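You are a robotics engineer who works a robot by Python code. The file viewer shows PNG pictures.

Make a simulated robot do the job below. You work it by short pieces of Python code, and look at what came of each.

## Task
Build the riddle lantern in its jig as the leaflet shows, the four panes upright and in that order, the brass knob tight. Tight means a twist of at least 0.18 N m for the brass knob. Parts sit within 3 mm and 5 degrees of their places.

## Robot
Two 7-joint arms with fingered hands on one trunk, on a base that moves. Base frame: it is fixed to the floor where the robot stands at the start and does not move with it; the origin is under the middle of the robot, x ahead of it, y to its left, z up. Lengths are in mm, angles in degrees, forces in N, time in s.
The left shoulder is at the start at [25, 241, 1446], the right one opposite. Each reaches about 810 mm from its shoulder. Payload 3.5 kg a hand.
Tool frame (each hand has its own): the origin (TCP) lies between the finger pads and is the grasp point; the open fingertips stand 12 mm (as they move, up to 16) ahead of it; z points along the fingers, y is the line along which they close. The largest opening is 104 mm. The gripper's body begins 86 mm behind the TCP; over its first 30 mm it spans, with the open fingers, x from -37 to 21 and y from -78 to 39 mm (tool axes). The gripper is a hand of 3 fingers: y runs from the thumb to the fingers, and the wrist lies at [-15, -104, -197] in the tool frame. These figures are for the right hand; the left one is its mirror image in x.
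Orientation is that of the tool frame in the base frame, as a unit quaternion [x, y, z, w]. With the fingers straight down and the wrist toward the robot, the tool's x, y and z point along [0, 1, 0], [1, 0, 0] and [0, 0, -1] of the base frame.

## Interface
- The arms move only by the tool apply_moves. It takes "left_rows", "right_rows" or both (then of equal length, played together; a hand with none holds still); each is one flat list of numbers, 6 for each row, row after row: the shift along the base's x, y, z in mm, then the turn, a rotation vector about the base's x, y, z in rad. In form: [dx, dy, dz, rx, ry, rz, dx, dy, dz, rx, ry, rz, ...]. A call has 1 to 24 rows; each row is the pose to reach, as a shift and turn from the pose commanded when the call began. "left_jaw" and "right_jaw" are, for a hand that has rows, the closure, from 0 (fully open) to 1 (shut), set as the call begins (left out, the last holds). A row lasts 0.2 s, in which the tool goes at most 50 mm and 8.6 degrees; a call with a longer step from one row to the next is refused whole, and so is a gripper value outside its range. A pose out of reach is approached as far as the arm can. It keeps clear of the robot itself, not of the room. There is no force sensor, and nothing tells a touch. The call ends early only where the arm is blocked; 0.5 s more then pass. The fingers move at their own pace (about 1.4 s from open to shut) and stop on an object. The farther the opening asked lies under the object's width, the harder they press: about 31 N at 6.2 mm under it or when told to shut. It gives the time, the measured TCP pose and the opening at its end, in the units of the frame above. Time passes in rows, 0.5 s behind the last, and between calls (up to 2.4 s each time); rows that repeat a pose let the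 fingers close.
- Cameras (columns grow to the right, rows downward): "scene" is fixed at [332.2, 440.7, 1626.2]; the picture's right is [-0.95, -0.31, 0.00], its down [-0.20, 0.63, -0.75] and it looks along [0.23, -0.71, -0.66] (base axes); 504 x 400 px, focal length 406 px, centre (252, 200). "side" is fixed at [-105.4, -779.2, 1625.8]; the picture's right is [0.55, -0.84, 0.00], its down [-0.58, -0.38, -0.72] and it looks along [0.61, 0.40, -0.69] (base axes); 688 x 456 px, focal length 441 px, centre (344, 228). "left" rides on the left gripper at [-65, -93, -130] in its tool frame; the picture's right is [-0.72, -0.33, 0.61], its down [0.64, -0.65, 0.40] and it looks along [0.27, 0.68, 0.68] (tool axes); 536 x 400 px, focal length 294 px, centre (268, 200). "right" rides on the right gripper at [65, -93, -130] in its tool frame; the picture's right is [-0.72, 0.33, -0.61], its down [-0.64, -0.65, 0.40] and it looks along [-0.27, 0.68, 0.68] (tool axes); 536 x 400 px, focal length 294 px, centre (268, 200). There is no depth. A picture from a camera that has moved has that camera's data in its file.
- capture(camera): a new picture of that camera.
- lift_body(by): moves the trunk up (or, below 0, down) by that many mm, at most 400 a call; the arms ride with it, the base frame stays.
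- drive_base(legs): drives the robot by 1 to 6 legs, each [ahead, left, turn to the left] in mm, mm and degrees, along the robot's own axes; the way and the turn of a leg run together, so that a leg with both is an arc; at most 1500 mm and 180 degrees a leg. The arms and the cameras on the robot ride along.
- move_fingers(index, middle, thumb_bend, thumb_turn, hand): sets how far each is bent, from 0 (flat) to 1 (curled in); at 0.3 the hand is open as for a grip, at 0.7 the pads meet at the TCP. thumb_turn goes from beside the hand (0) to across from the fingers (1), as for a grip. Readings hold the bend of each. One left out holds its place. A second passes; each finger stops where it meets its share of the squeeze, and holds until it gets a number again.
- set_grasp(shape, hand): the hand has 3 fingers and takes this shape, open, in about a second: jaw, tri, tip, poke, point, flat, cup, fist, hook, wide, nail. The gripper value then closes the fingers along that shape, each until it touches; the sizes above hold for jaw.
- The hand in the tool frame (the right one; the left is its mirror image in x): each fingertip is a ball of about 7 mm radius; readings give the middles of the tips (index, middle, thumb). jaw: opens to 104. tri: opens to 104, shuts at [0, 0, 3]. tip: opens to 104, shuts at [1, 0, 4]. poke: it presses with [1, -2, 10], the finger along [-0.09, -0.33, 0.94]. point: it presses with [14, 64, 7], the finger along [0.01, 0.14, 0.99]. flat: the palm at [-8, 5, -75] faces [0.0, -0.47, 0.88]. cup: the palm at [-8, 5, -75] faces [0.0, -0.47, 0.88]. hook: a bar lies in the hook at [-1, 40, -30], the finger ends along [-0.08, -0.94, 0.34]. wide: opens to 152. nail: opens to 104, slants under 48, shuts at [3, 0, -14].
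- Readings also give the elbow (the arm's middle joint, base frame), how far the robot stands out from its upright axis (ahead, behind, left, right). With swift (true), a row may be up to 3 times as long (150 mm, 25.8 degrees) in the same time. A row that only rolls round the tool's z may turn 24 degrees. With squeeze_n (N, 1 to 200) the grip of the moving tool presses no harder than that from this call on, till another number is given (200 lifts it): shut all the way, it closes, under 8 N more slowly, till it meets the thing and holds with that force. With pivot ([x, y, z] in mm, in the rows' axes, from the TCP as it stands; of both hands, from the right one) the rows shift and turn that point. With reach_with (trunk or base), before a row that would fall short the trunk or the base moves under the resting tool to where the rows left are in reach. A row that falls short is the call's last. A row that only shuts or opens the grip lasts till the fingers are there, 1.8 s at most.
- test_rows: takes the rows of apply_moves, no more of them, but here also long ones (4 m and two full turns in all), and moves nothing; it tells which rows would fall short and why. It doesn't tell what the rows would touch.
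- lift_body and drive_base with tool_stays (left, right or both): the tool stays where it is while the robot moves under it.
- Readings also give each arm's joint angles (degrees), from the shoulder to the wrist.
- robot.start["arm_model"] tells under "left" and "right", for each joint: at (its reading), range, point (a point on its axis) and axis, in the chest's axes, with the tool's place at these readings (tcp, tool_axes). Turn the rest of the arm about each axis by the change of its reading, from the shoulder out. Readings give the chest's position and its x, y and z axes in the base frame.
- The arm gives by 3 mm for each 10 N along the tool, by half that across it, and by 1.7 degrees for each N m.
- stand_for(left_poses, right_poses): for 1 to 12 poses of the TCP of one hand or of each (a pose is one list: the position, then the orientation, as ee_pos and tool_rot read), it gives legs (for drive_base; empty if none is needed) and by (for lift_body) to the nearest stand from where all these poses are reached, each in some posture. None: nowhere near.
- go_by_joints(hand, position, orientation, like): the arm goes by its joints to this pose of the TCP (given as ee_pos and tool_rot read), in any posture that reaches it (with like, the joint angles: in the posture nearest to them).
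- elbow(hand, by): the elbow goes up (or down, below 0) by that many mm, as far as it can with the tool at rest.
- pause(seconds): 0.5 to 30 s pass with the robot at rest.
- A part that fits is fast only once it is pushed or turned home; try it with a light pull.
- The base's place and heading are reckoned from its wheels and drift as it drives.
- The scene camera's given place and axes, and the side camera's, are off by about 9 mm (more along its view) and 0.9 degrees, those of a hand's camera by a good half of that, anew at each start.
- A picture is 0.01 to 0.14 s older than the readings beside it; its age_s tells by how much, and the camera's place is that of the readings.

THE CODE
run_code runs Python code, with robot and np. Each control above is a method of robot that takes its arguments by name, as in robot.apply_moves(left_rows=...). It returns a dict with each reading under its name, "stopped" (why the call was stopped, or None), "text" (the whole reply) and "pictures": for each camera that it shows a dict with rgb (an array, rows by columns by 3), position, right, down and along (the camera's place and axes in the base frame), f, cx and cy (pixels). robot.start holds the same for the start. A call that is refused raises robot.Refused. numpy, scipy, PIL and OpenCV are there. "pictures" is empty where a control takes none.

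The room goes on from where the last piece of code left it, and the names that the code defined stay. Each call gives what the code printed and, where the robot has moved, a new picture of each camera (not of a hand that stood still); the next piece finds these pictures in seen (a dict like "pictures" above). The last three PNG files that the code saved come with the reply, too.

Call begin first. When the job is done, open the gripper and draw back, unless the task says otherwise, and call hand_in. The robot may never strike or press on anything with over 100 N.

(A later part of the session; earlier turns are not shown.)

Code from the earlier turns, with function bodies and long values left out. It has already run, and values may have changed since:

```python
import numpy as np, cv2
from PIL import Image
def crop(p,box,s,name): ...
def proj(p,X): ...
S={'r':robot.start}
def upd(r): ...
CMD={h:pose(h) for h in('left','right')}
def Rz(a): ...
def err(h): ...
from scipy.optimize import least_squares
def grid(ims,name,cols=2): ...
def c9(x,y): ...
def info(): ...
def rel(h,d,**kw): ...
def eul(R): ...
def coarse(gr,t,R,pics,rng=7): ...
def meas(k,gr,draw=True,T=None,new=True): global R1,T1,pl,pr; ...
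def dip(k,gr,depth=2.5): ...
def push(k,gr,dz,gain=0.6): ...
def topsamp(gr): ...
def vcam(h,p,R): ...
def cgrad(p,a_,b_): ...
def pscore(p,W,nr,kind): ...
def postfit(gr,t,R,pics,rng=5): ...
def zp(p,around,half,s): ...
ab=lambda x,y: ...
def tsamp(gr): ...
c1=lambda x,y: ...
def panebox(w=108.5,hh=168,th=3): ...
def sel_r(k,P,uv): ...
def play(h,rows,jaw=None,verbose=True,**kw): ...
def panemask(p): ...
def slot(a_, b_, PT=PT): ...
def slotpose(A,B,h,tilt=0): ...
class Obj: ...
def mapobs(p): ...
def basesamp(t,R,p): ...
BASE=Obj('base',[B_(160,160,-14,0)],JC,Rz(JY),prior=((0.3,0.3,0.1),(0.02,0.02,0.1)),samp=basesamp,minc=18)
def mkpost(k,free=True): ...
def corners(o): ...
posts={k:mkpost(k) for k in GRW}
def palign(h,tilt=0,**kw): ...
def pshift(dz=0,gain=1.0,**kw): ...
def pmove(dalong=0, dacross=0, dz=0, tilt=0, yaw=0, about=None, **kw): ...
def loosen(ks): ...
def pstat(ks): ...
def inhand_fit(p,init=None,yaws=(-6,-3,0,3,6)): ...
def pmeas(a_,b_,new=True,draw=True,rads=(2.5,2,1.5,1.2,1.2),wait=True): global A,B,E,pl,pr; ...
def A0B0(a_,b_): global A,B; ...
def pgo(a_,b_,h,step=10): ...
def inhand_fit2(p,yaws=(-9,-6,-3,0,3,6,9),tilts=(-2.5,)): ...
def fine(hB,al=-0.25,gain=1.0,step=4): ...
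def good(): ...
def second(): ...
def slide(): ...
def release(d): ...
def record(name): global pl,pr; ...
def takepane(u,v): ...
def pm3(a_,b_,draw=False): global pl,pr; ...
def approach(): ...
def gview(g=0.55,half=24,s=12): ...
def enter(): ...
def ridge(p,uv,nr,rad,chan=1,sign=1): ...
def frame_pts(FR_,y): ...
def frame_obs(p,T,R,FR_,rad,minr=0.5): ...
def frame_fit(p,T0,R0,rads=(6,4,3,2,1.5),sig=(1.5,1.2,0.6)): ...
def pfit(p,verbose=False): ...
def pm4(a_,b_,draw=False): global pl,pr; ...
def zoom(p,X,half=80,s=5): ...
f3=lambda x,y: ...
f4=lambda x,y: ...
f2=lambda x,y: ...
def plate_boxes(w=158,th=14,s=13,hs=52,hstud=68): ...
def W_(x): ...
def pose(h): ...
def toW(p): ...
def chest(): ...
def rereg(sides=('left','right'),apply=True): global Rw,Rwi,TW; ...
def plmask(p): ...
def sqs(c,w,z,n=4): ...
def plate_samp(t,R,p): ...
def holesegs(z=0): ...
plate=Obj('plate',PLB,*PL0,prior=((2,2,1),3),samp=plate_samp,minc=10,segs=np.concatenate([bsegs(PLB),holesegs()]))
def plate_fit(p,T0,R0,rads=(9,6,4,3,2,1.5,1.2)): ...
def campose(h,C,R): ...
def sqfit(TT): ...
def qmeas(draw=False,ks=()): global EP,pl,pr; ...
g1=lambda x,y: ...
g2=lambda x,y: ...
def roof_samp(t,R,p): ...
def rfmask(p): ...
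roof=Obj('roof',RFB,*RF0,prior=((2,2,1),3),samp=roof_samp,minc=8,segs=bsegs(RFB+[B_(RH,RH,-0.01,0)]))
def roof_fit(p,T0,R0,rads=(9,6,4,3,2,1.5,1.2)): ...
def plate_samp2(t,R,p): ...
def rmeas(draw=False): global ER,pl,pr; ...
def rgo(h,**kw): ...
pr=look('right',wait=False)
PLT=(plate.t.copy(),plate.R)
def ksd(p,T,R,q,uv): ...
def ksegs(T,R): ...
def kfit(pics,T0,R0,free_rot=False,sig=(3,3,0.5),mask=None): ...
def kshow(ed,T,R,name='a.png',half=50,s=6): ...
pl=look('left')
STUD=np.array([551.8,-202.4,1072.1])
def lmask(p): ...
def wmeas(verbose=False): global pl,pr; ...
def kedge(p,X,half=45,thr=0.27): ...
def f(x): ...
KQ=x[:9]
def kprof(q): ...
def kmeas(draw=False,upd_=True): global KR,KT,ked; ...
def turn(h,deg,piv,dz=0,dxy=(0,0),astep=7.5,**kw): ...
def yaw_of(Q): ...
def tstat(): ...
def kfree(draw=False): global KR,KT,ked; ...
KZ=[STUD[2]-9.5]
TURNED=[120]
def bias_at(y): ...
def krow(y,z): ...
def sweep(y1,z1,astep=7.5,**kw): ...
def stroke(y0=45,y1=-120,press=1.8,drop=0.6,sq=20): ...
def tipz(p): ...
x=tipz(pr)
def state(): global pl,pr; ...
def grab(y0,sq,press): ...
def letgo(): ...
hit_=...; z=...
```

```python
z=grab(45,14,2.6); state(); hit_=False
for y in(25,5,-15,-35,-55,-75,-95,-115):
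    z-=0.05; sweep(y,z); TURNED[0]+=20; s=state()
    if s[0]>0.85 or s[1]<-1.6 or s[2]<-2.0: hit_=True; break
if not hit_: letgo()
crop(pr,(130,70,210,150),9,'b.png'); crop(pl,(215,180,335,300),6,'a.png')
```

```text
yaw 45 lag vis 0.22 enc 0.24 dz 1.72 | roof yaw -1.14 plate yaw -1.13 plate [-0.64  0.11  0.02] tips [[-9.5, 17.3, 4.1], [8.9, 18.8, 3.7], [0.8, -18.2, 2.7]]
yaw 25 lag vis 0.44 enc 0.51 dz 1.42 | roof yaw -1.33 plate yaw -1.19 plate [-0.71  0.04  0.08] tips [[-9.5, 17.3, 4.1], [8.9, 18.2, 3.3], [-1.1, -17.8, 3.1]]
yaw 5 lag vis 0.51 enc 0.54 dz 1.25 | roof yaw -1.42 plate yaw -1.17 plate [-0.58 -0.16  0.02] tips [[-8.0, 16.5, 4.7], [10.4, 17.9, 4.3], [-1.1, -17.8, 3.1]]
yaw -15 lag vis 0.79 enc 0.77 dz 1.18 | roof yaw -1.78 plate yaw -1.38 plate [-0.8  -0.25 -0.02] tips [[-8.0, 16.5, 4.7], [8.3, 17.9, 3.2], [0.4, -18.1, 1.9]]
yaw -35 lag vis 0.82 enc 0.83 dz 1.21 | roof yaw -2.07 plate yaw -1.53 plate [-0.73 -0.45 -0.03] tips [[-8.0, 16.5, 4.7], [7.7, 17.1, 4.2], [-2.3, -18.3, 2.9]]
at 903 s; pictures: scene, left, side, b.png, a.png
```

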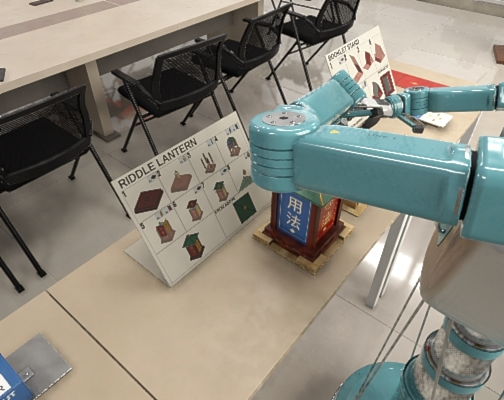

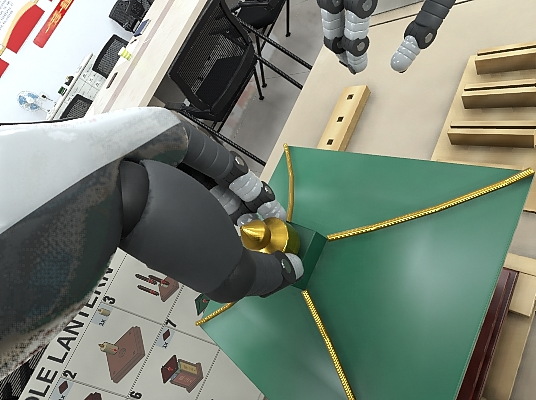

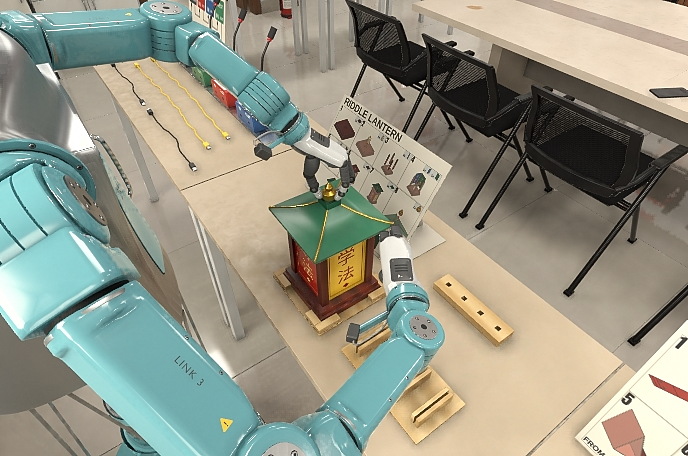

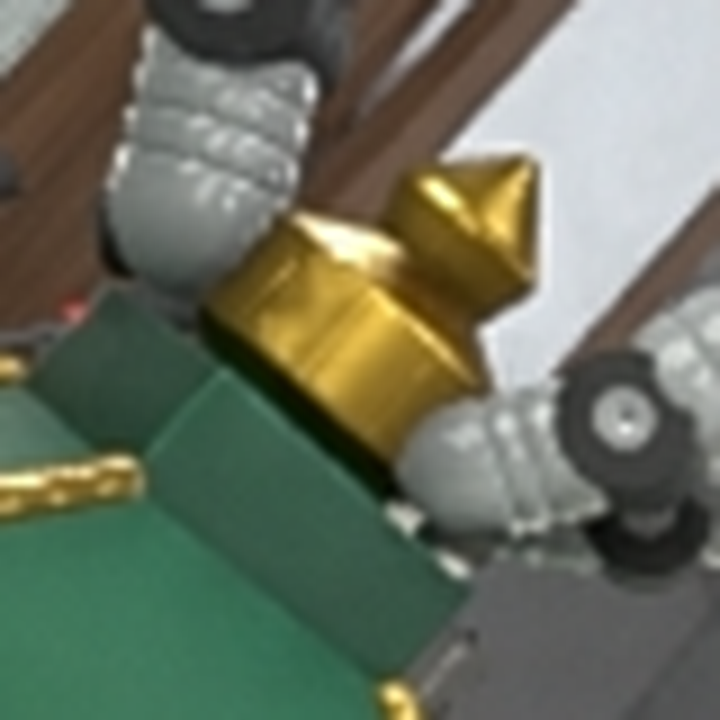

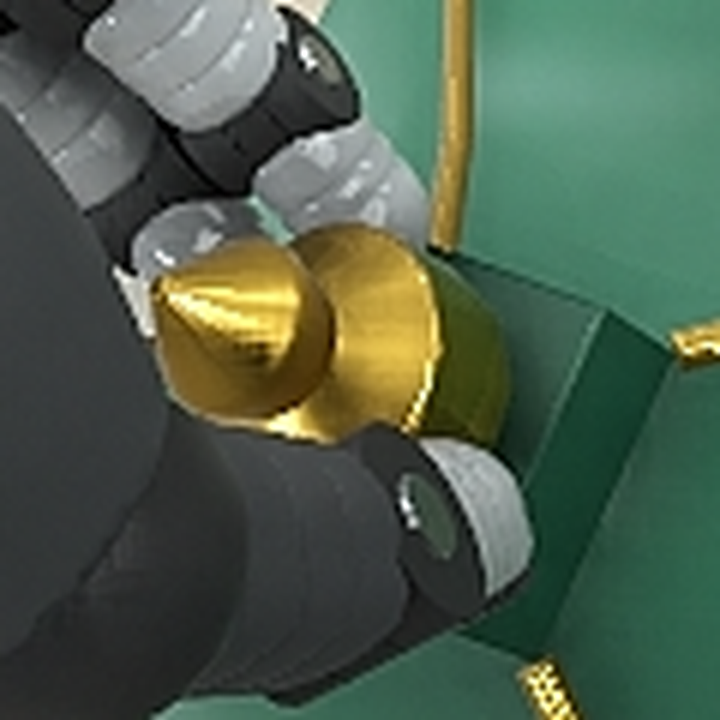

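```python
play('left',[CMD['left']]*4,1.0,verbose=False,squeeze_n=24); state(); shots=[pr['rgb'][80:140,140:200].copy()]
for y in(-43,-51,-59,-67):
    sweep(y,z-0.5,astep=4); TURNED[0]+=8; s=state(); shots.append(pr['rgb'][80:140,140:200].copy())
    if s[0]>1.15 or s[1]<-2.6 or s[2]<-3.5: break
grid([np.array(Image.fromarray(a).resize((420,420),Image.BICUBIC)) for a in shots],'a.png',3)
```

```text
yaw -35 lag vis 0.84 enc 0.72 dz 1.03 | roof yaw -2.18 plate yaw -1.40 plate [-0.36 -0.58  0.  ] tips [[-8.0, 16.5, 4.7], [9.0, 17.9, 3.8], [-2.3, -18.3, 2.9]]
yaw -43 lag vis 1.02 enc 0.96 dz 1.52 | roof yaw -2.20 plate yaw -1.53 plate [-0.44 -0.69  0.01] tips [[-9.2, 17.7, 3.6], [8.2, 18.4, 3.8], [-1.2, -18.1, 2.9]]
yaw -51 lag vis 0.72 enc 0.78 dz 1.46 | roof yaw -2.21 plate yaw -1.57 plate [-0.42 -0.75  0.02] tips [[-9.2, 17.7, 3.6], [8.2, 18.4, 3.8], [-1.2, -18.1, 2.9]]
yaw -59 lag vis 1.25 enc 1.25 dz 1.75 | roof yaw -2.23 plate yaw -1.62 plate [-0.48 -0.71  0.05] tips [[-9.2, 17.7, 3.6], [8.2, 18.4, 3.8], [-1.2, -18.1, 2.9]]
at 909 s; pictures: scene, left, side, a.png
```

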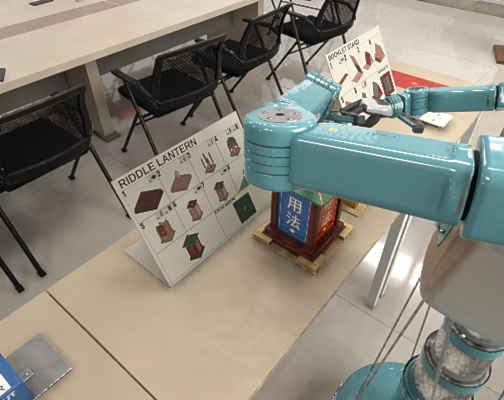

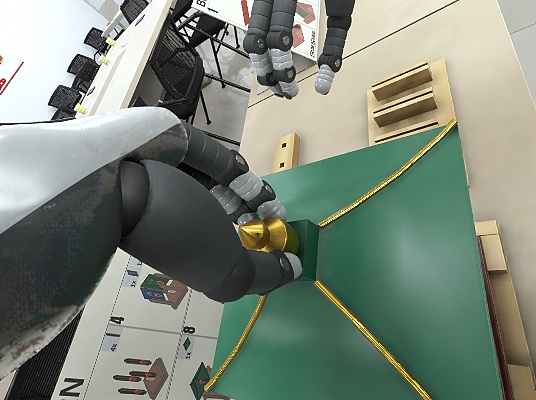

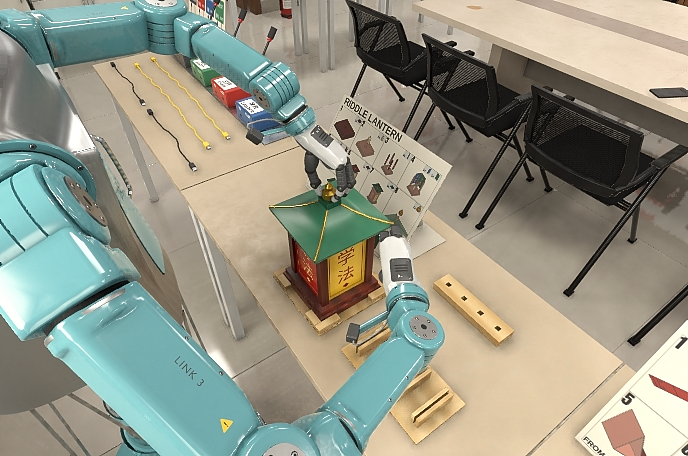

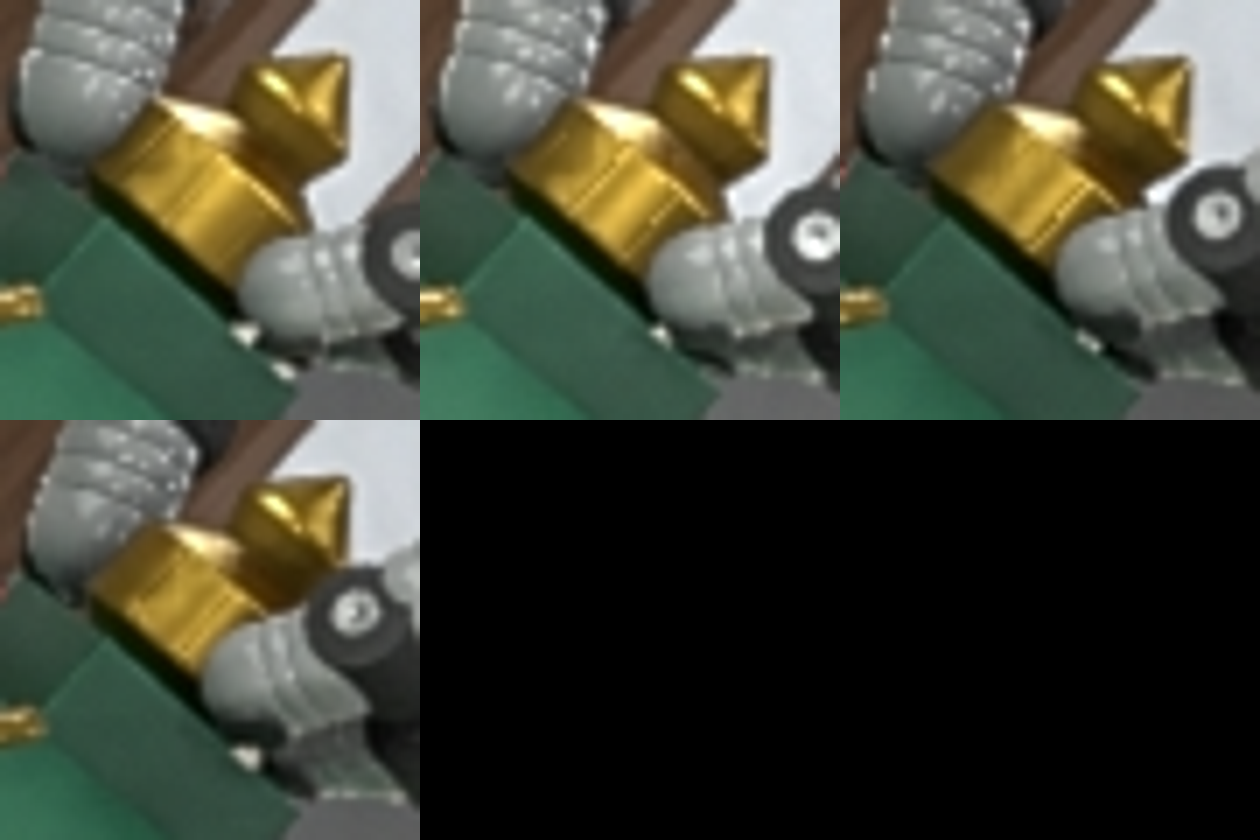

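```python
print(z, KZ, STUD)
state()
```

```text
1068.6465946995033 [np.float64(1057.446594699503)] [ 551.8 -202.4 1072.1]
yaw -59 lag vis 1.25 enc 1.25 dz 1.79 | roof yaw -2.23 plate yaw -1.61 plate [-0.42 -0.68  0.1 ] tips [[-9.2, 17.7, 3.6], [8.2, 18.4, 3.8], [-1.2, -17.4, 3.1]]
at 909 s; pictures: scene, side
```

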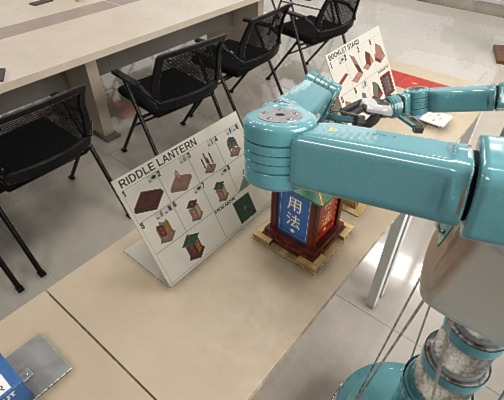

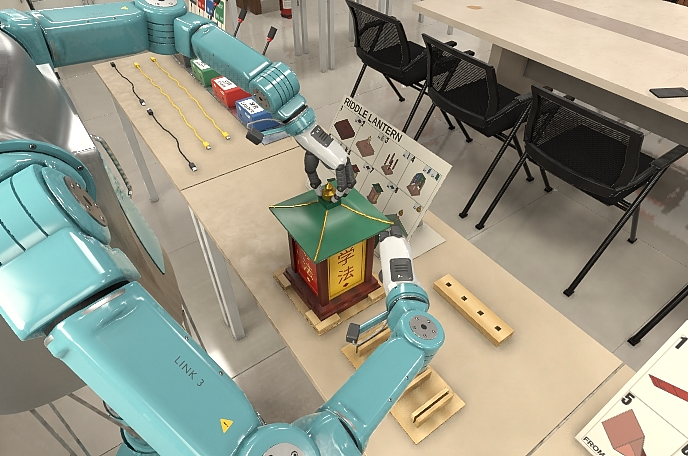

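```python
p0=pr; l0=pl
sweep(-63,z-0.5,astep=4); state()
print(S['r']['left_fingertips'], err('left'))
from PIL import Image
def cr(p,P,h=45,s=5):
    c=proj(p,np.array(P)); x,y=int(c[0]),int(c[1]); a=p['rgb'][max(0,y-h):y+h,max(0,x-h):x+h]
    return cv2.resize(a,(2*h*s,2*h*s),interpolation=cv2.INTER_CUBIC)
P=[551.8,-202.4,1072]
im=np.vstack([np.hstack([cr(p0,P),cr(pr,P)]),np.hstack([cr(l0,P),cr(pl,P)])])
Image.fromarray(im).save('k.png')
```

```text
yaw -63 lag vis 0.96 enc 0.88 dz 1.71 | roof yaw -2.27 plate yaw -1.63 plate [-0.44 -0.73  0.12] tips [[-9.2, 17.7, 3.6], [8.2, 18.4, 3.8], [-0.9, -18.2, 3.0]]
[[-9.2, 17.7, 3.6], [8.2, 18.4, 3.8], [-0.9, -18.2, 3.0]] (array([ 0.91, -1.35,  2.25]), array([-0.07, -0.61,  0.88]))
at 910 s; pictures: scene, left, side, k.png
```

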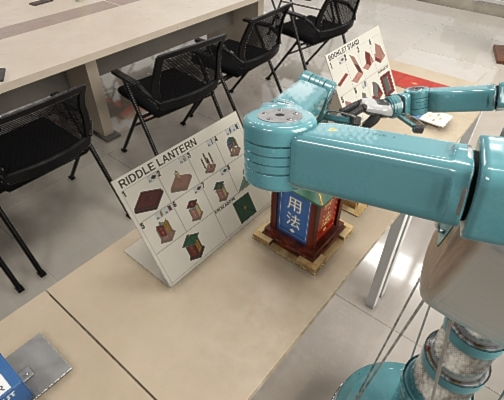

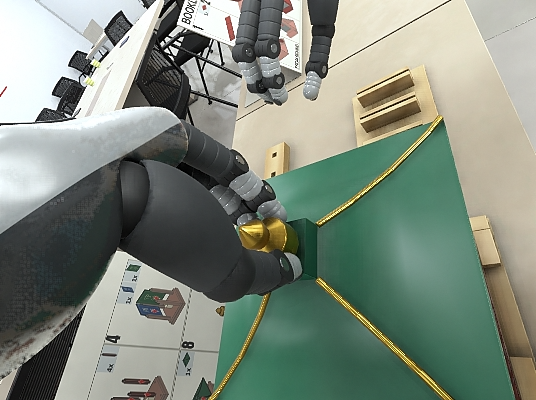

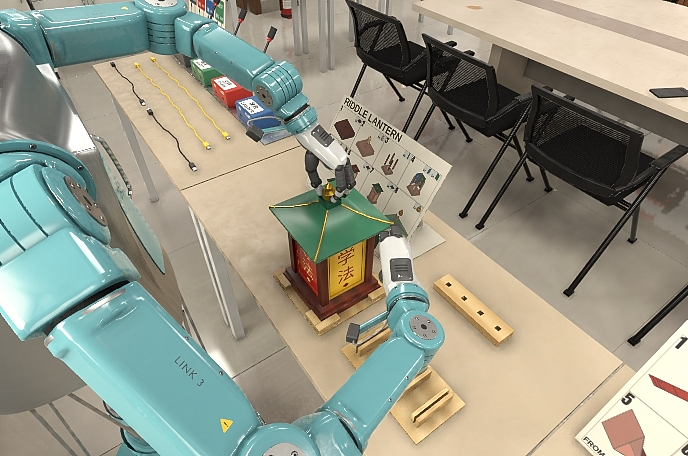

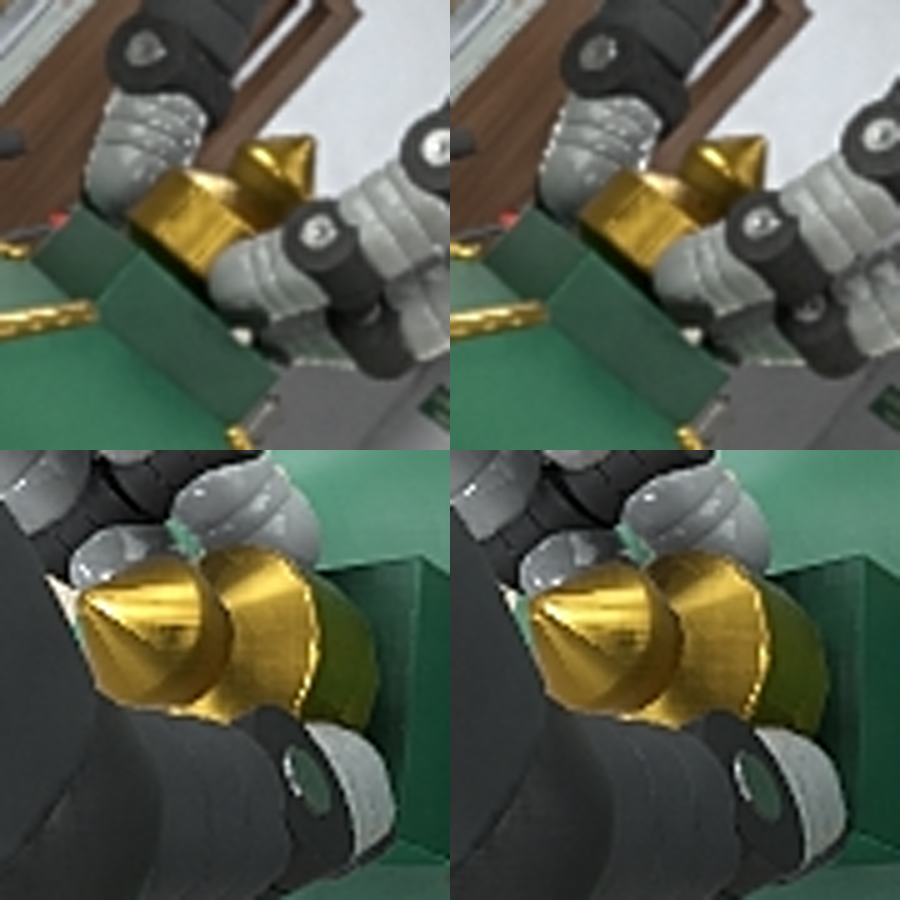

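```python
info()
print([ (j['at'],j['range']) for j in robot.start['arm_model']['left']['joints']] if 'joints' in robot.start['arm_model']['left'] else robot.start['arm_model']['left'].keys())
seq=[p0,pr]; seql=[l0,pl]
for y in (-67,-71,-75):
    r=sweep(y,z-0.5,astep=4); a=state(); seq.append(pr); seql.append(pl); print(err('left'))
    if a[0]>1.7 or a[2]<-3.3: break
def cr2(p,P,h=22,s=9):
    c=proj(p,np.array(P)); x,y=int(round(c[0])),int(round(c[1])); a=p['rgb'][max(0,y-h):y+h,max(0,x-h):x+h]
    return cv2.resize(a,(2*h*s,2*h*s),interpolation=cv2.INTER_CUBIC)
c=proj(seq[0],np.array([551.8,-202.4,1074])); x,y=int(c[0]),int(c[1])
ims=[cv2.resize(p['rgb'][y-22:y+22,x-22:x+22],(396,396),interpolation=cv2.INTER_CUBIC) for p in seq]
while len(ims)<6: ims.append(ims[0]*0)
Image.fromarray(np.vstack([np.hstack(ims[:3]),np.hstack(ims[3:6])])).save('k.png')
c=proj(seql[0],np.array([551.8,-202.4,1076])); x,y=int(c[0]),int(c[1])
ims=[cv2.resize(p['rgb'][y-33:y+33,x-33:x+33],(396,396),interpolation=cv2.INTER_CUBIC) for p in seql]
while len(ims)<6: ims.append(ims[0]*0)
Image.fromarray(np.vstack([np.hstack(ims[:3]),np.hstack(ims[3:6])])).save('k2.png')
```

```text
left tcp [ 549.49 -202.45 1071.  ] elbow [ 414.18  154.07 1323.5 ] q [86.6, 17.2, -99.2, 90.3, 73.3, -43.2, 18.0]
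right tcp [ 561.36 -374.43 1033.7 ] elbow [ 188.64 -617.68 1169.  ] q [17.3, 51.9, -33.8, 86.6, 153.2, -38.2, -106.5]
chest [  96.72 -147.78 1357.3 ] bow 2.1949652073045467 [[0.9359, -0.3501, -0.0383], [0.3504, 0.9366, -0.0001], [0.0359, -0.0134, 0.9993]] [-451.0, 303.0]
dict_keys(['at', 'range', 'point', 'axis', 'slides', 'tcp', 'tool_axes'])
yaw -67 lag vis 1.09 enc 0.98 dz 1.73 | roof yaw -2.28 plate yaw -1.60 plate [-0.24 -0.79  0.14] tips [[-9.2, 17.7, 3.6], [8.2, 18.4, 3.8], [-0.9, -18.2, 3.0]]
(array([ 1.03, -1.47,  2.25]), array([-0.09, -0.6 ,  0.98]))
yaw -71 lag vis 1.29 enc 1.20 dz 1.40 | roof yaw -2.32 plate yaw -1.65 plate [-0.4  -0.7   0.12] tips [[-9.2, 17.7, 3.6], [8.2, 18.4, 3.8], [-0.9, -18.2, 3.0]]
(array([ 0.56, -1.15,  2.05]), array([-0.35, -0.57,  1.2 ]))
yaw -75 lag vis 1.28 enc 1.30 dz 1.63 | roof yaw -2.30 plate yaw -1.65 plate [-0.28 -0.73  0.16] tips [[-9.2, 17.7, 3.6], [8.9, 18.5, 3.8], [-0.9, -18.2, 3.0]]
(array([ 2.45, -2.31,  1.95]), array([-0.18, -0.38,  1.3 ]))
at 913 s; pictures: scene, left, side, k.png, k2.png
```

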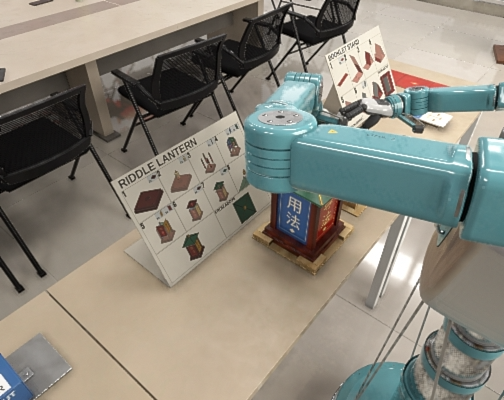

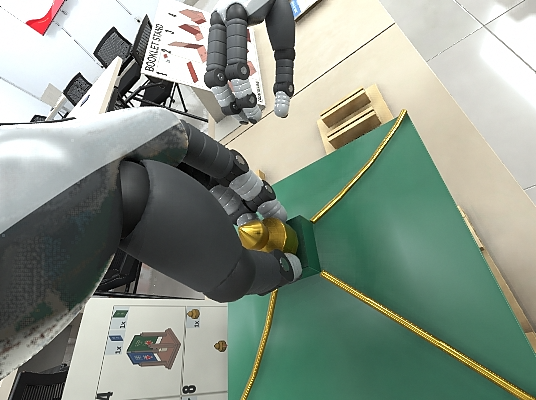

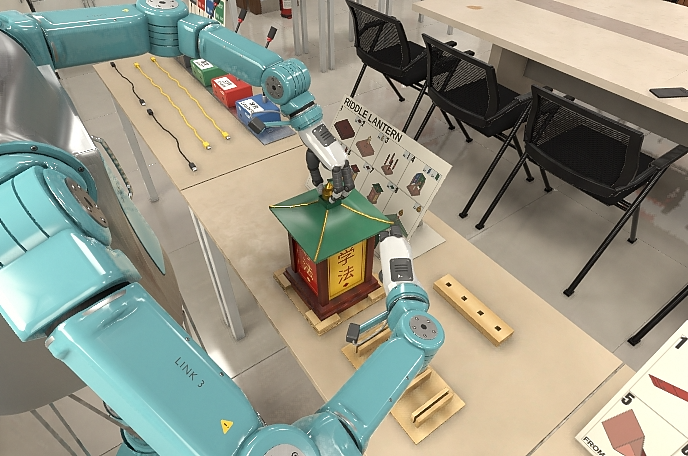

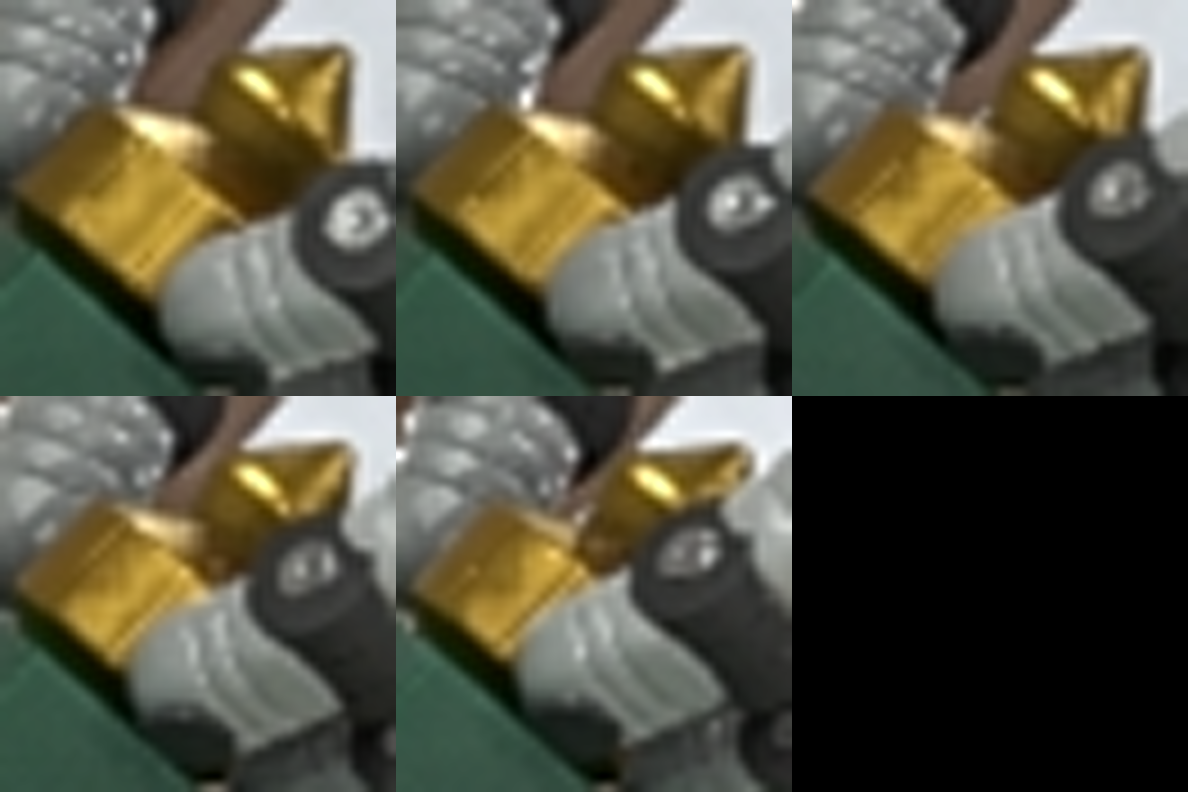

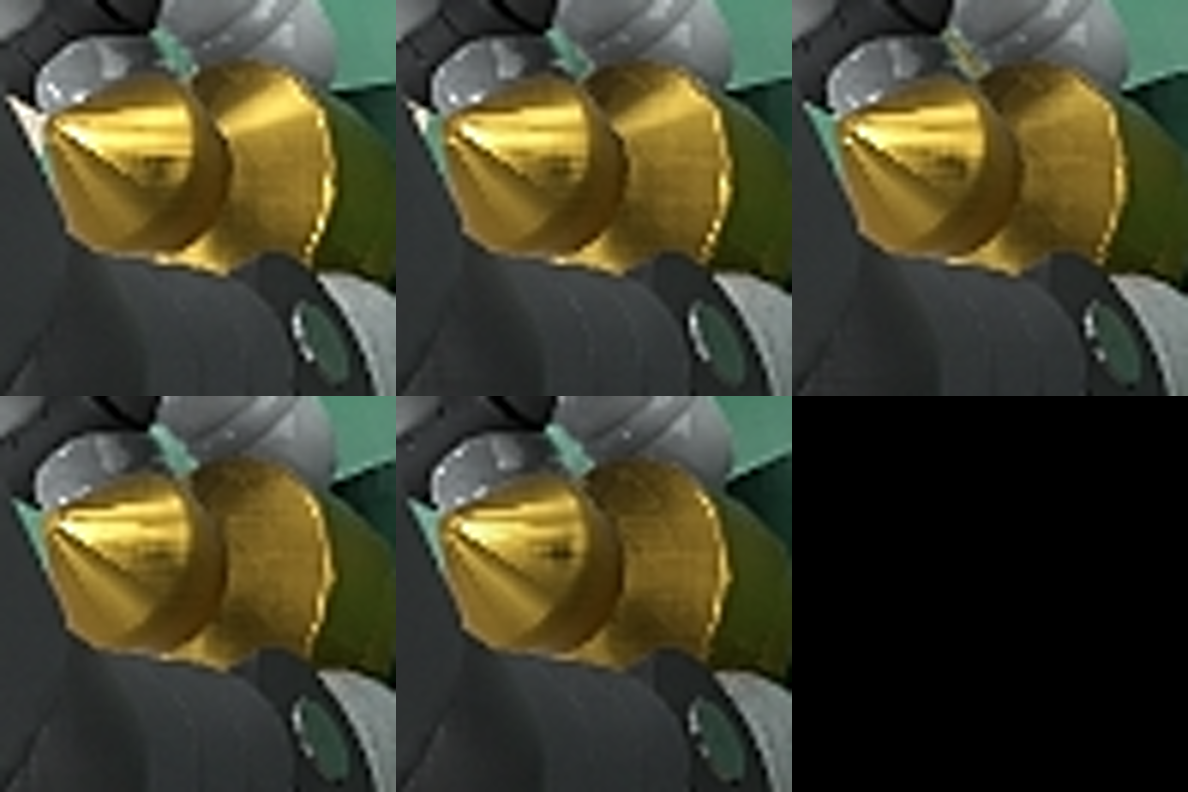

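```python
sweep(-75,KZ[0]+13.5); upd(robot.pause(seconds=0.5)); e0=err('left'); print('held',e0,S['r']['left_joint angles'])
play('left',[CMD['left']]*3,0.6,verbose=False); upd(robot.pause(seconds=0.5)); e1=err('left'); print('open',e1,S['r']['left_joint angles'],S['r']['left_fingertips'])
state()
sweep(-55,KZ[0]+14.5)
for y in (-59,-63,-67,-71,-75):
    sweep(y,KZ[0]+14.5,astep=4); upd(robot.pause(seconds=0.5)); print(y,err('left'))
sweep(-21,KZ[0]+14.5); state(); x=tipz(pr); print(x, 'roof z',roof.t[2],'KZ',KZ)
```

```text
held (array([ 2.51, -2.18, -0.55]), array([ 0.11, -0.53,  1.18])) [86.1, 16.7, -97.7, 85.2, 88.1, -43.2, -5.8]
open (array([ 2.55, -2.27, -0.35]), array([ 0.04, -0.31,  0.49])) [85.9, 16.6, -97.5, 84.9, 88.9, -43.4, -7.2] [[-9.3, 27.6, 3.6], [9.0, 28.1, 4.5], [-0.1, -28.7, 3.0]]
yaw -75 lag vis 0.49 enc 0.49 dz -0.64 | roof yaw -1.48 plate yaw -1.47 plate [-0.2  -0.64  0.2 ] tips [[-9.3, 27.6, 3.6], [9.0, 28.1, 4.5], [-0.1, -28.7, 3.0]]
-59 (array([ 2.01, -0.85, -1.95]), array([-0.1 , -0.25,  0.22]))
-63 (array([ 1.56, -1.11, -2.05]), array([-0.06, -0.35,  0.08]))
-67 (array([ 1.71, -1.  , -2.05]), array([ 0.  , -0.2 ,  0.52]))
-71 (array([ 1.89, -0.98, -1.75]), array([ 0.08, -0.42,  0.39]))
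-75 (array([ 2.27, -0.35, -0.85]), array([ 0.11, -0.17,  0.15]))
yaw -21 lag vis 0.48 enc 0.37 dz -0.62 | roof yaw -1.47 plate yaw -1.41 plate [-0.44 -0.49  0.14] tips [[-9.3, 27.6, 3.6], [9.0, 28.1, 4.5], [-0.1, -28.7, 3.0]]
[1057.25    0.01    0.01] roof z 1057.9927367435862 KZ [np.float64(1057.446594699503)]
at 927 s; pictures: scene, left, side
```

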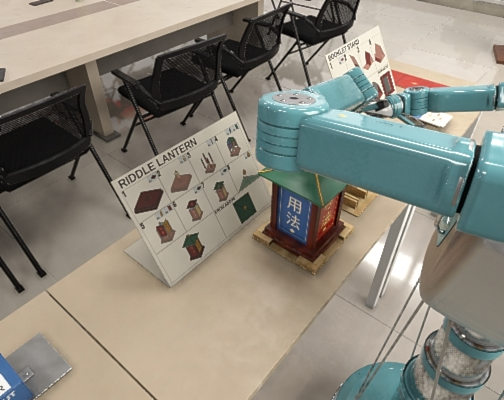

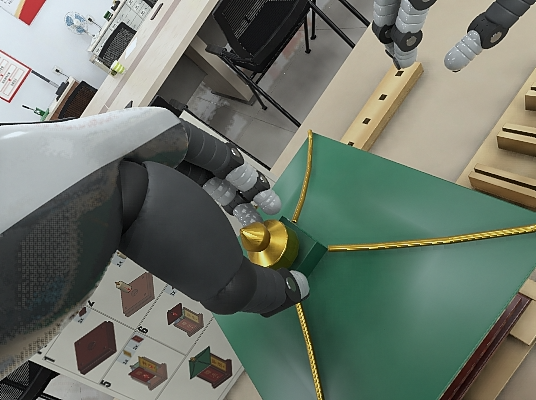

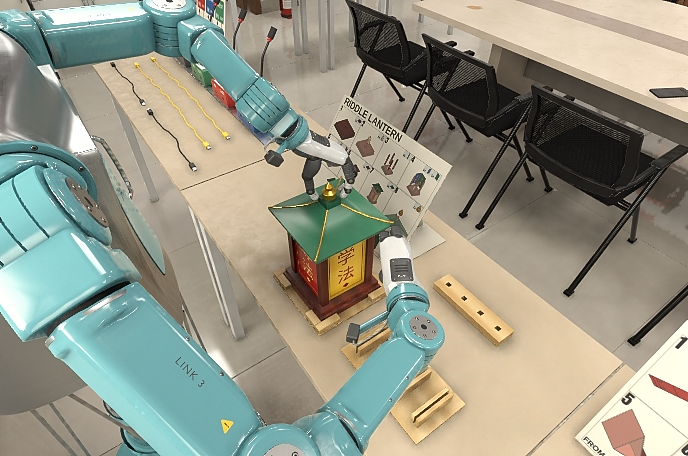

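```python
zz=grab(-21,24,0.0); upd(robot.pause(seconds=0.5)); print('gripped',err('left'),S['r']['left_fingertips']); b0=err('left')[1][2]
for y in (-22.5,-24,-25.5,-27):
    sweep(y,zz,astep=2); a=state(); e=err('left'); print(y,e)
    if e[1][2]>1.05: break
e0=err('left')
play('left',[CMD['left']]*3,0.6,verbose=False); upd(robot.pause(seconds=0.5)); e1=err('left'); print('open',e1); state()
print('spring',e0[1][2]-e1[1][2],'Nm',(e0[1][2]-e1[1][2])/1.7, 'shift',e0[0]-e1[0])
```

```text
gripped (array([ 1.97, -2.52, -1.25]), array([-0.24, -0.12,  0.37])) [[-8.1, 15.7, 3.1], [9.7, 18.8, 2.8], [-0.6, -17.8, 1.7]]
yaw -23 lag vis 0.50 enc 0.48 dz -1.24 | roof yaw -1.90 plate yaw -1.32 plate [-0.29 -0.35  0.23] tips [[-8.4, 17.0, 2.5], [9.7, 18.8, 2.8], [-1.3, -16.8, 1.9]]
-22.5 (array([ 2.16, -2.48, -1.15]), array([-0.08, -0.12,  0.48]))
yaw -24 lag vis 0.79 enc 0.60 dz -1.03 | roof yaw -2.22 plate yaw -1.49 plate [-0.65 -0.06  0.26] tips [[-8.7, 15.8, 4.5], [8.4, 18.2, 3.0], [-1.3, -16.8, 1.9]]
-24 (array([ 2.12, -0.92, -0.55]), array([-0.16, -0.03,  0.6 ]))
yaw -26 lag vis 0.64 enc 0.61 dz -1.18 | roof yaw -2.32 plate yaw -1.51 plate [-0.61 -0.03  0.25] tips [[-8.7, 15.8, 4.5], [8.4, 18.2, 3.0], [-1.3, -16.8, 1.9]]
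-25.5 (array([ 2.38, -1.06, -0.45]), array([-0.16, -0.19,  0.61]))
yaw -27 lag vis 0.71 enc 0.62 dz -1.15 | roof yaw -2.34 plate yaw -1.61 plate [-0.7  -0.17  0.23] tips [[-8.7, 15.8, 4.5], [8.4, 18.2, 3.0], [-2.3, -16.9, 1.9]]
-27 (array([ 2.35, -1.31, -0.45]), array([ 0.  , -0.2 ,  0.62]))
open (array([ 2.51, -2.31,  0.75]), array([-0.24, -0.1 ,  0.26]))
yaw -27 lag vis 0.37 enc 0.26 dz 0.02 | roof yaw -1.54 plate yaw -1.40 plate [-0.56 -0.17  0.18] tips [[-9.0, 27.3, 4.5], [8.3, 27.4, 3.4], [-1.6, -29.0, 3.4]]
spring 0.36128411437121544 Nm 0.21252006727718556 shift [-0.16  1.01 -1.2 ]
at 938 s; pictures: scene, left, side
```

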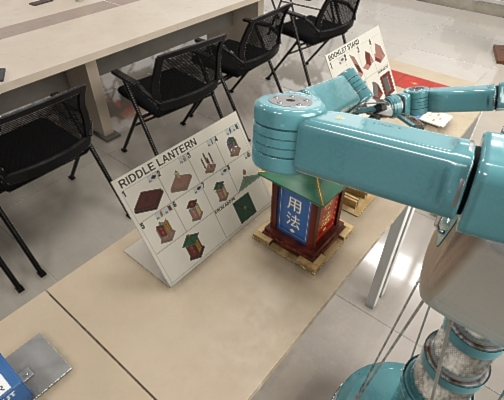

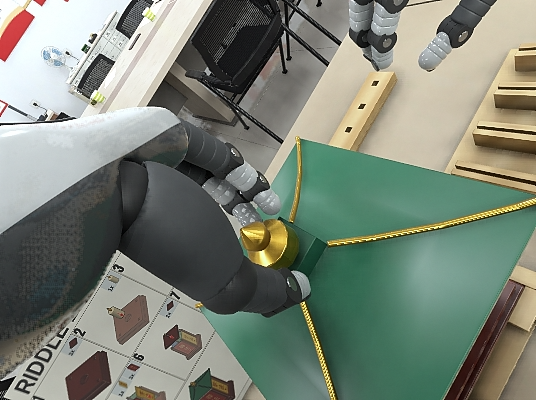

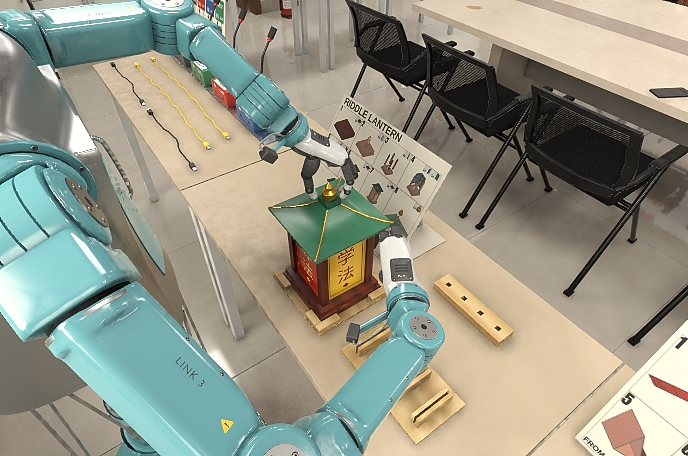

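```python
sweep(0,KZ[0]+14.5)
zz=grab(0,24,2.5); upd(robot.pause(seconds=0.5)); print('gripped',err('left'),S['r']['left_fingertips'])
state(); seq=[pr]; seql=[pl]
for y in (-6,-12,-18,-24,-30):
    sweep(y,zz,astep=3); a=state(); e=err('left'); print(y,e); seq.append(pr); seql.append(pl)
    if e[1][2]>1.6 or a[2]<-3.2: break
def sheet(seq,P,h,name):
    c=proj(seq[0],np.array(P)); x,y=int(c[0]),int(c[1])
    ims=[cv2.resize(p['rgb'][y-h:y+h,x-h:x+h],(396,396),interpolation=cv2.INTER_CUBIC) for p in seq][-6:]
    while len(ims)<6: ims.append(ims[0]*0)
    Image.fromarray(np.vstack([np.hstack(ims[:3]),np.hstack(ims[3:6])])).save(name)
sheet(seq,[551.8,-202.4,1074],22,'k.png'); sheet(seql,[551.8,-202.4,1076],33,'k2.png')
```

```text
gripped (array([ 0.98, -0.45,  1.55]), array([-0.07, -0.29,  0.29])) [[-8.5, 17.1, 3.3], [9.3, 18.3, 2.7], [0.6, -17.5, 4.0]]
yaw 0 lag vis 0.27 enc 0.29 dz 1.13 | roof yaw -1.38 plate yaw -1.20 plate [-0.58 -0.07  0.1 ] tips [[-8.5, 17.1, 3.3], [9.3, 18.3, 2.7], [0.6, -17.5, 4.0]]
yaw -6 lag vis 0.74 enc 0.66 dz 0.81 | roof yaw -1.80 plate yaw -1.39 plate [-0.82 -0.3  -0.05] tips [[-8.5, 17.1, 3.3], [9.9, 17.7, 3.3], [-2.4, -17.0, 2.7]]
-6 (array([ 0.91, -0.49,  1.45]), array([ 0.25, -0.25,  0.66]))
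yaw -12 lag vis 1.05 enc 1.06 dz 0.78 | roof yaw -2.10 plate yaw -1.34 plate [-0.56 -0.52 -0.14] tips [[-8.5, 17.1, 3.3], [10.4, 17.0, 3.2], [-3.1, -17.8, 3.3]]
-12 (array([ 3.  , -2.4 ,  2.65]), array([-0.07, -0.29,  1.06]))
yaw -18 lag vis 1.05 enc 1.06 dz 0.91 | roof yaw -2.19 plate yaw -1.51 plate [-0.75 -0.55 -0.04] tips [[-8.6, 16.5, 4.1], [8.2, 17.9, 4.4], [-3.5, -16.8, 2.8]]
-18 (array([ 2.78, -2.38,  2.65]), array([ 0.  , -0.2 ,  1.06]))
yaw -24 lag vis 1.01 enc 0.85 dz 0.69 | roof yaw -2.26 plate yaw -1.57 plate [-0.89 -0.27  0.06] tips [[-7.2, 15.9, 3.2], [8.1, 17.6, 3.8], [-3.3, -17.1, 1.7]]
-24 (array([ 1.82, -2.73, -0.05]), array([ 0.24, -0.29,  0.85]))
yaw -30 lag vis 1.54 enc 1.56 dz 0.69 | roof yaw -2.35 plate yaw -1.58 plate [-0.89  0.02  0.21] tips [[-8.0, 16.9, 3.7], [8.1, 17.6, 3.8], [-3.1, -15.9, 1.8]]
-30 (array([ 1.5 , -2.51,  0.05]), array([-0.03, -0.52,  1.56]))
at 951 s; pictures: scene, left, side, k.png, k2.png
```

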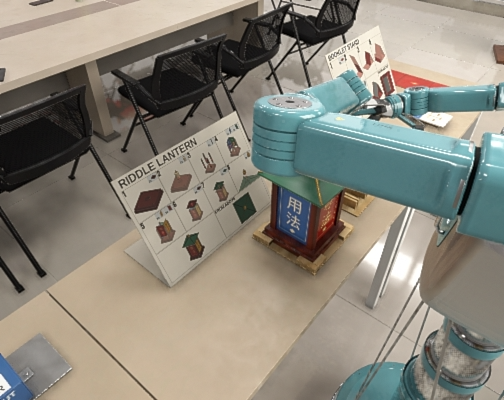

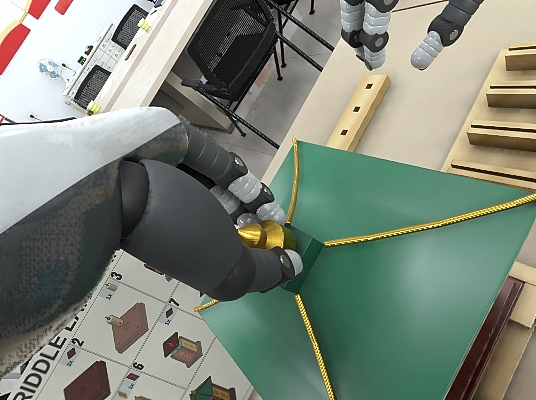

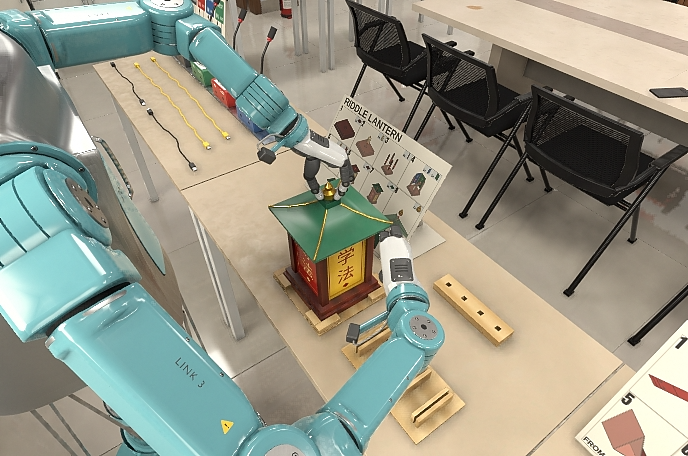

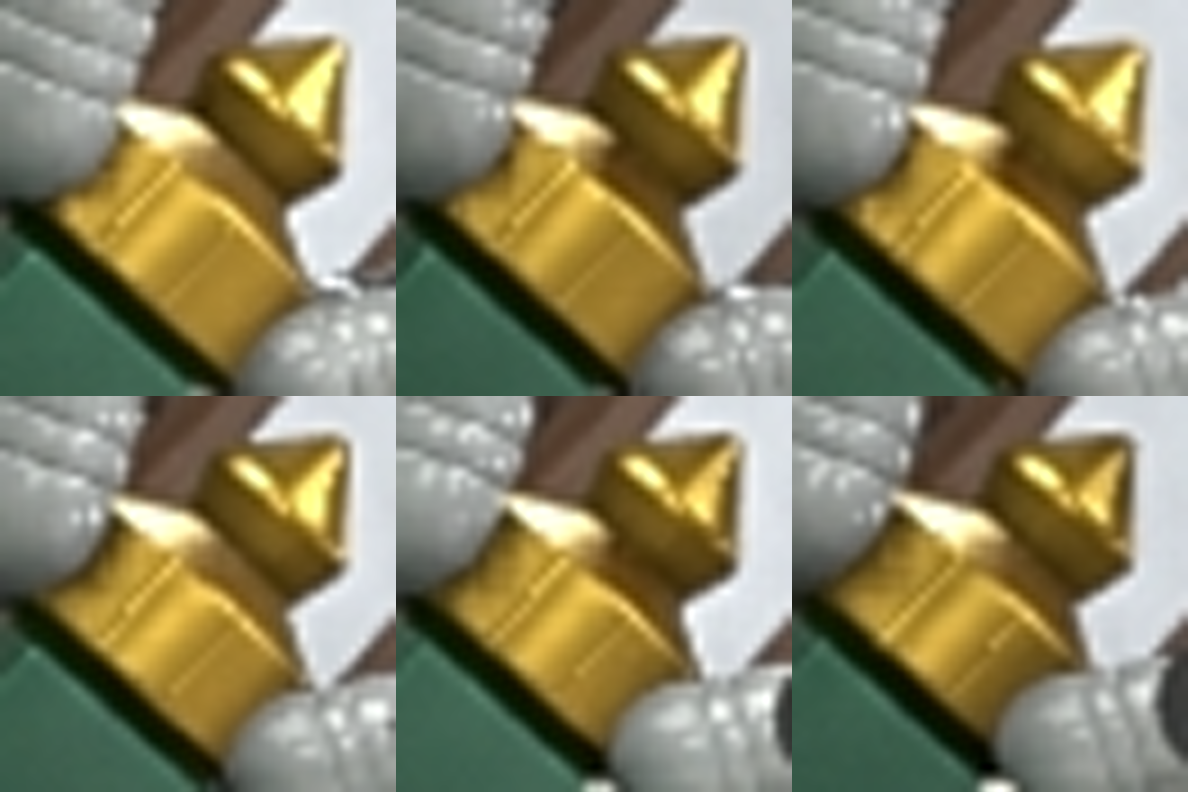

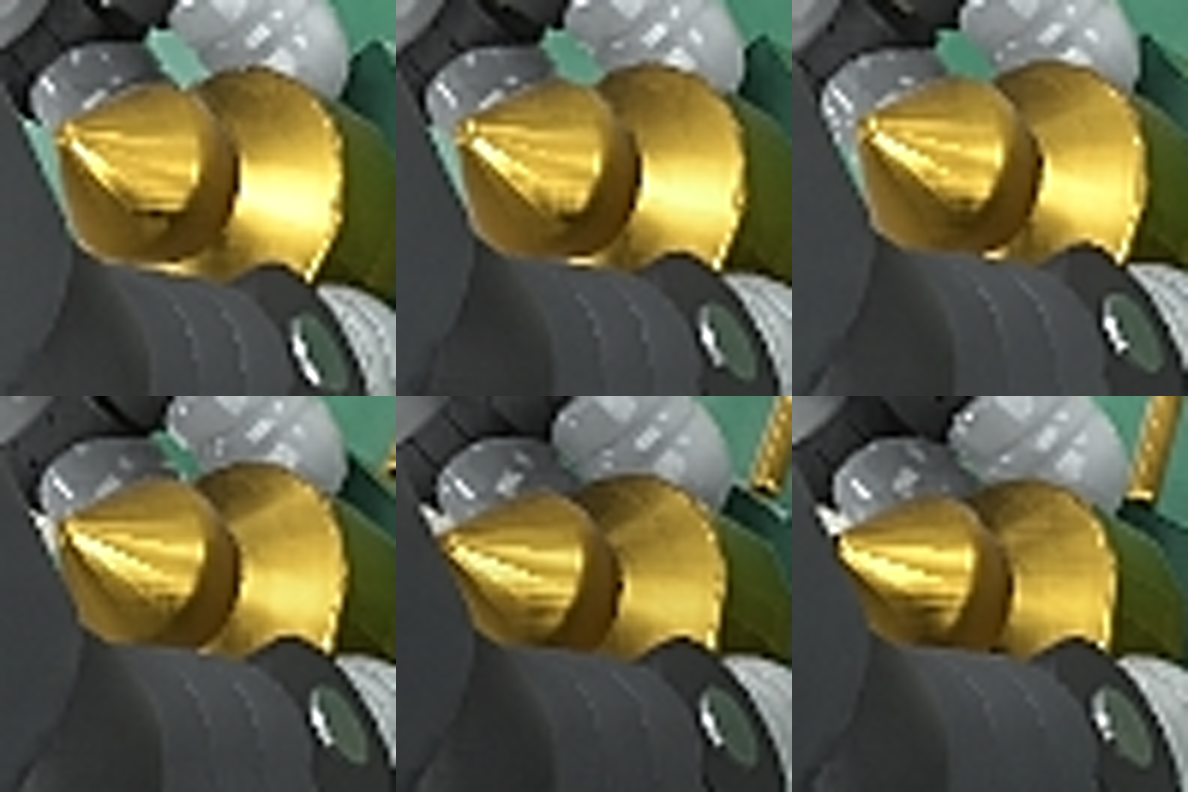

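```python
sweep(-30,KZ[0]+13.5); upd(robot.pause(seconds=0.5)); e0=err('left'); print('held',e0)
play('left',[CMD['left']]*3,0.6,verbose=False); upd(robot.pause(seconds=0.5)); e1=err('left'); print('open',e1,S['r']['left_fingertips'])
print('spring',e0[1][2]-e1[1][2],'Nm',(e0[1][2]-e1[1][2])/1.7, 'shift',e0[0]-e1[0])
state()
rel('left',[0,0,50],step=12)
state(); print(tipz(pr), 'roof',roof.t,eul(roof.R),'plate',plate.t,eul(plate.R),'base',BASE.t,eul(BASE.R))
for k in posts: print(k,posts[k].t,eul(posts[k].R))
```

```text
held (array([ 2.08, -1.77, -0.45]), array([ 0.4 , -0.32,  1.19]))
open (array([ 2.04, -1.36, -0.45]), array([ 0.4 , -0.32,  0.58])) [[-9.2, 27.8, 4.1], [9.5, 27.6, 4.7], [0.1, -29.4, 2.6]]
spring 0.6170843811908439 Nm 0.36299081246520226 shift [ 0.04 -0.41  0.  ]
yaw -30 lag vis 0.50 enc 0.58 dz -0.90 | roof yaw -1.52 plate yaw -1.36 plate [-0.63 -0.1   0.15] tips [[-9.2, 27.8, 4.1], [9.5, 27.6, 4.7], [0.1, -29.4, 2.6]]
left at [ 548.77 -203.67 1121.4 ] err [ 0.52 -1.28 -0.15] [ 0.4  -0.32  0.58] gap 41.2 t 955.9
yaw -30 lag vis 0.53 enc 0.58 dz -1.40 | roof yaw -1.49 plate yaw -1.22 plate [-0.6  -0.08  0.12] tips [[-9.2, 27.8, 4.1], [9.5, 27.6, 4.7], [0.1, -29.4, 2.6]]
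[1057.51    0.13    0.08] roof [ 551.83 -202.74 1057.92] [ 0.09 -0.01 -1.49] plate [ 550.89 -202.24 1004.  ] [ 0.06  0.09 -1.22] base [ 551.99 -201.81  818.99] [ 0.    0.   -0.86]
BR [ 610.41 -262.91  985.7 ] [ 0.   -0.08 -0.18]
BL [ 612.96 -143.37  985.79] [0.01 0.02 0.12]
FR [ 490.55 -261.11  985.97] [-0.05 -0.06 -1.86]
FL [ 493.06 -141.19  985.79] [-0.03  0.14 -0.98]
at 956 s; pictures: scene, left, side
```

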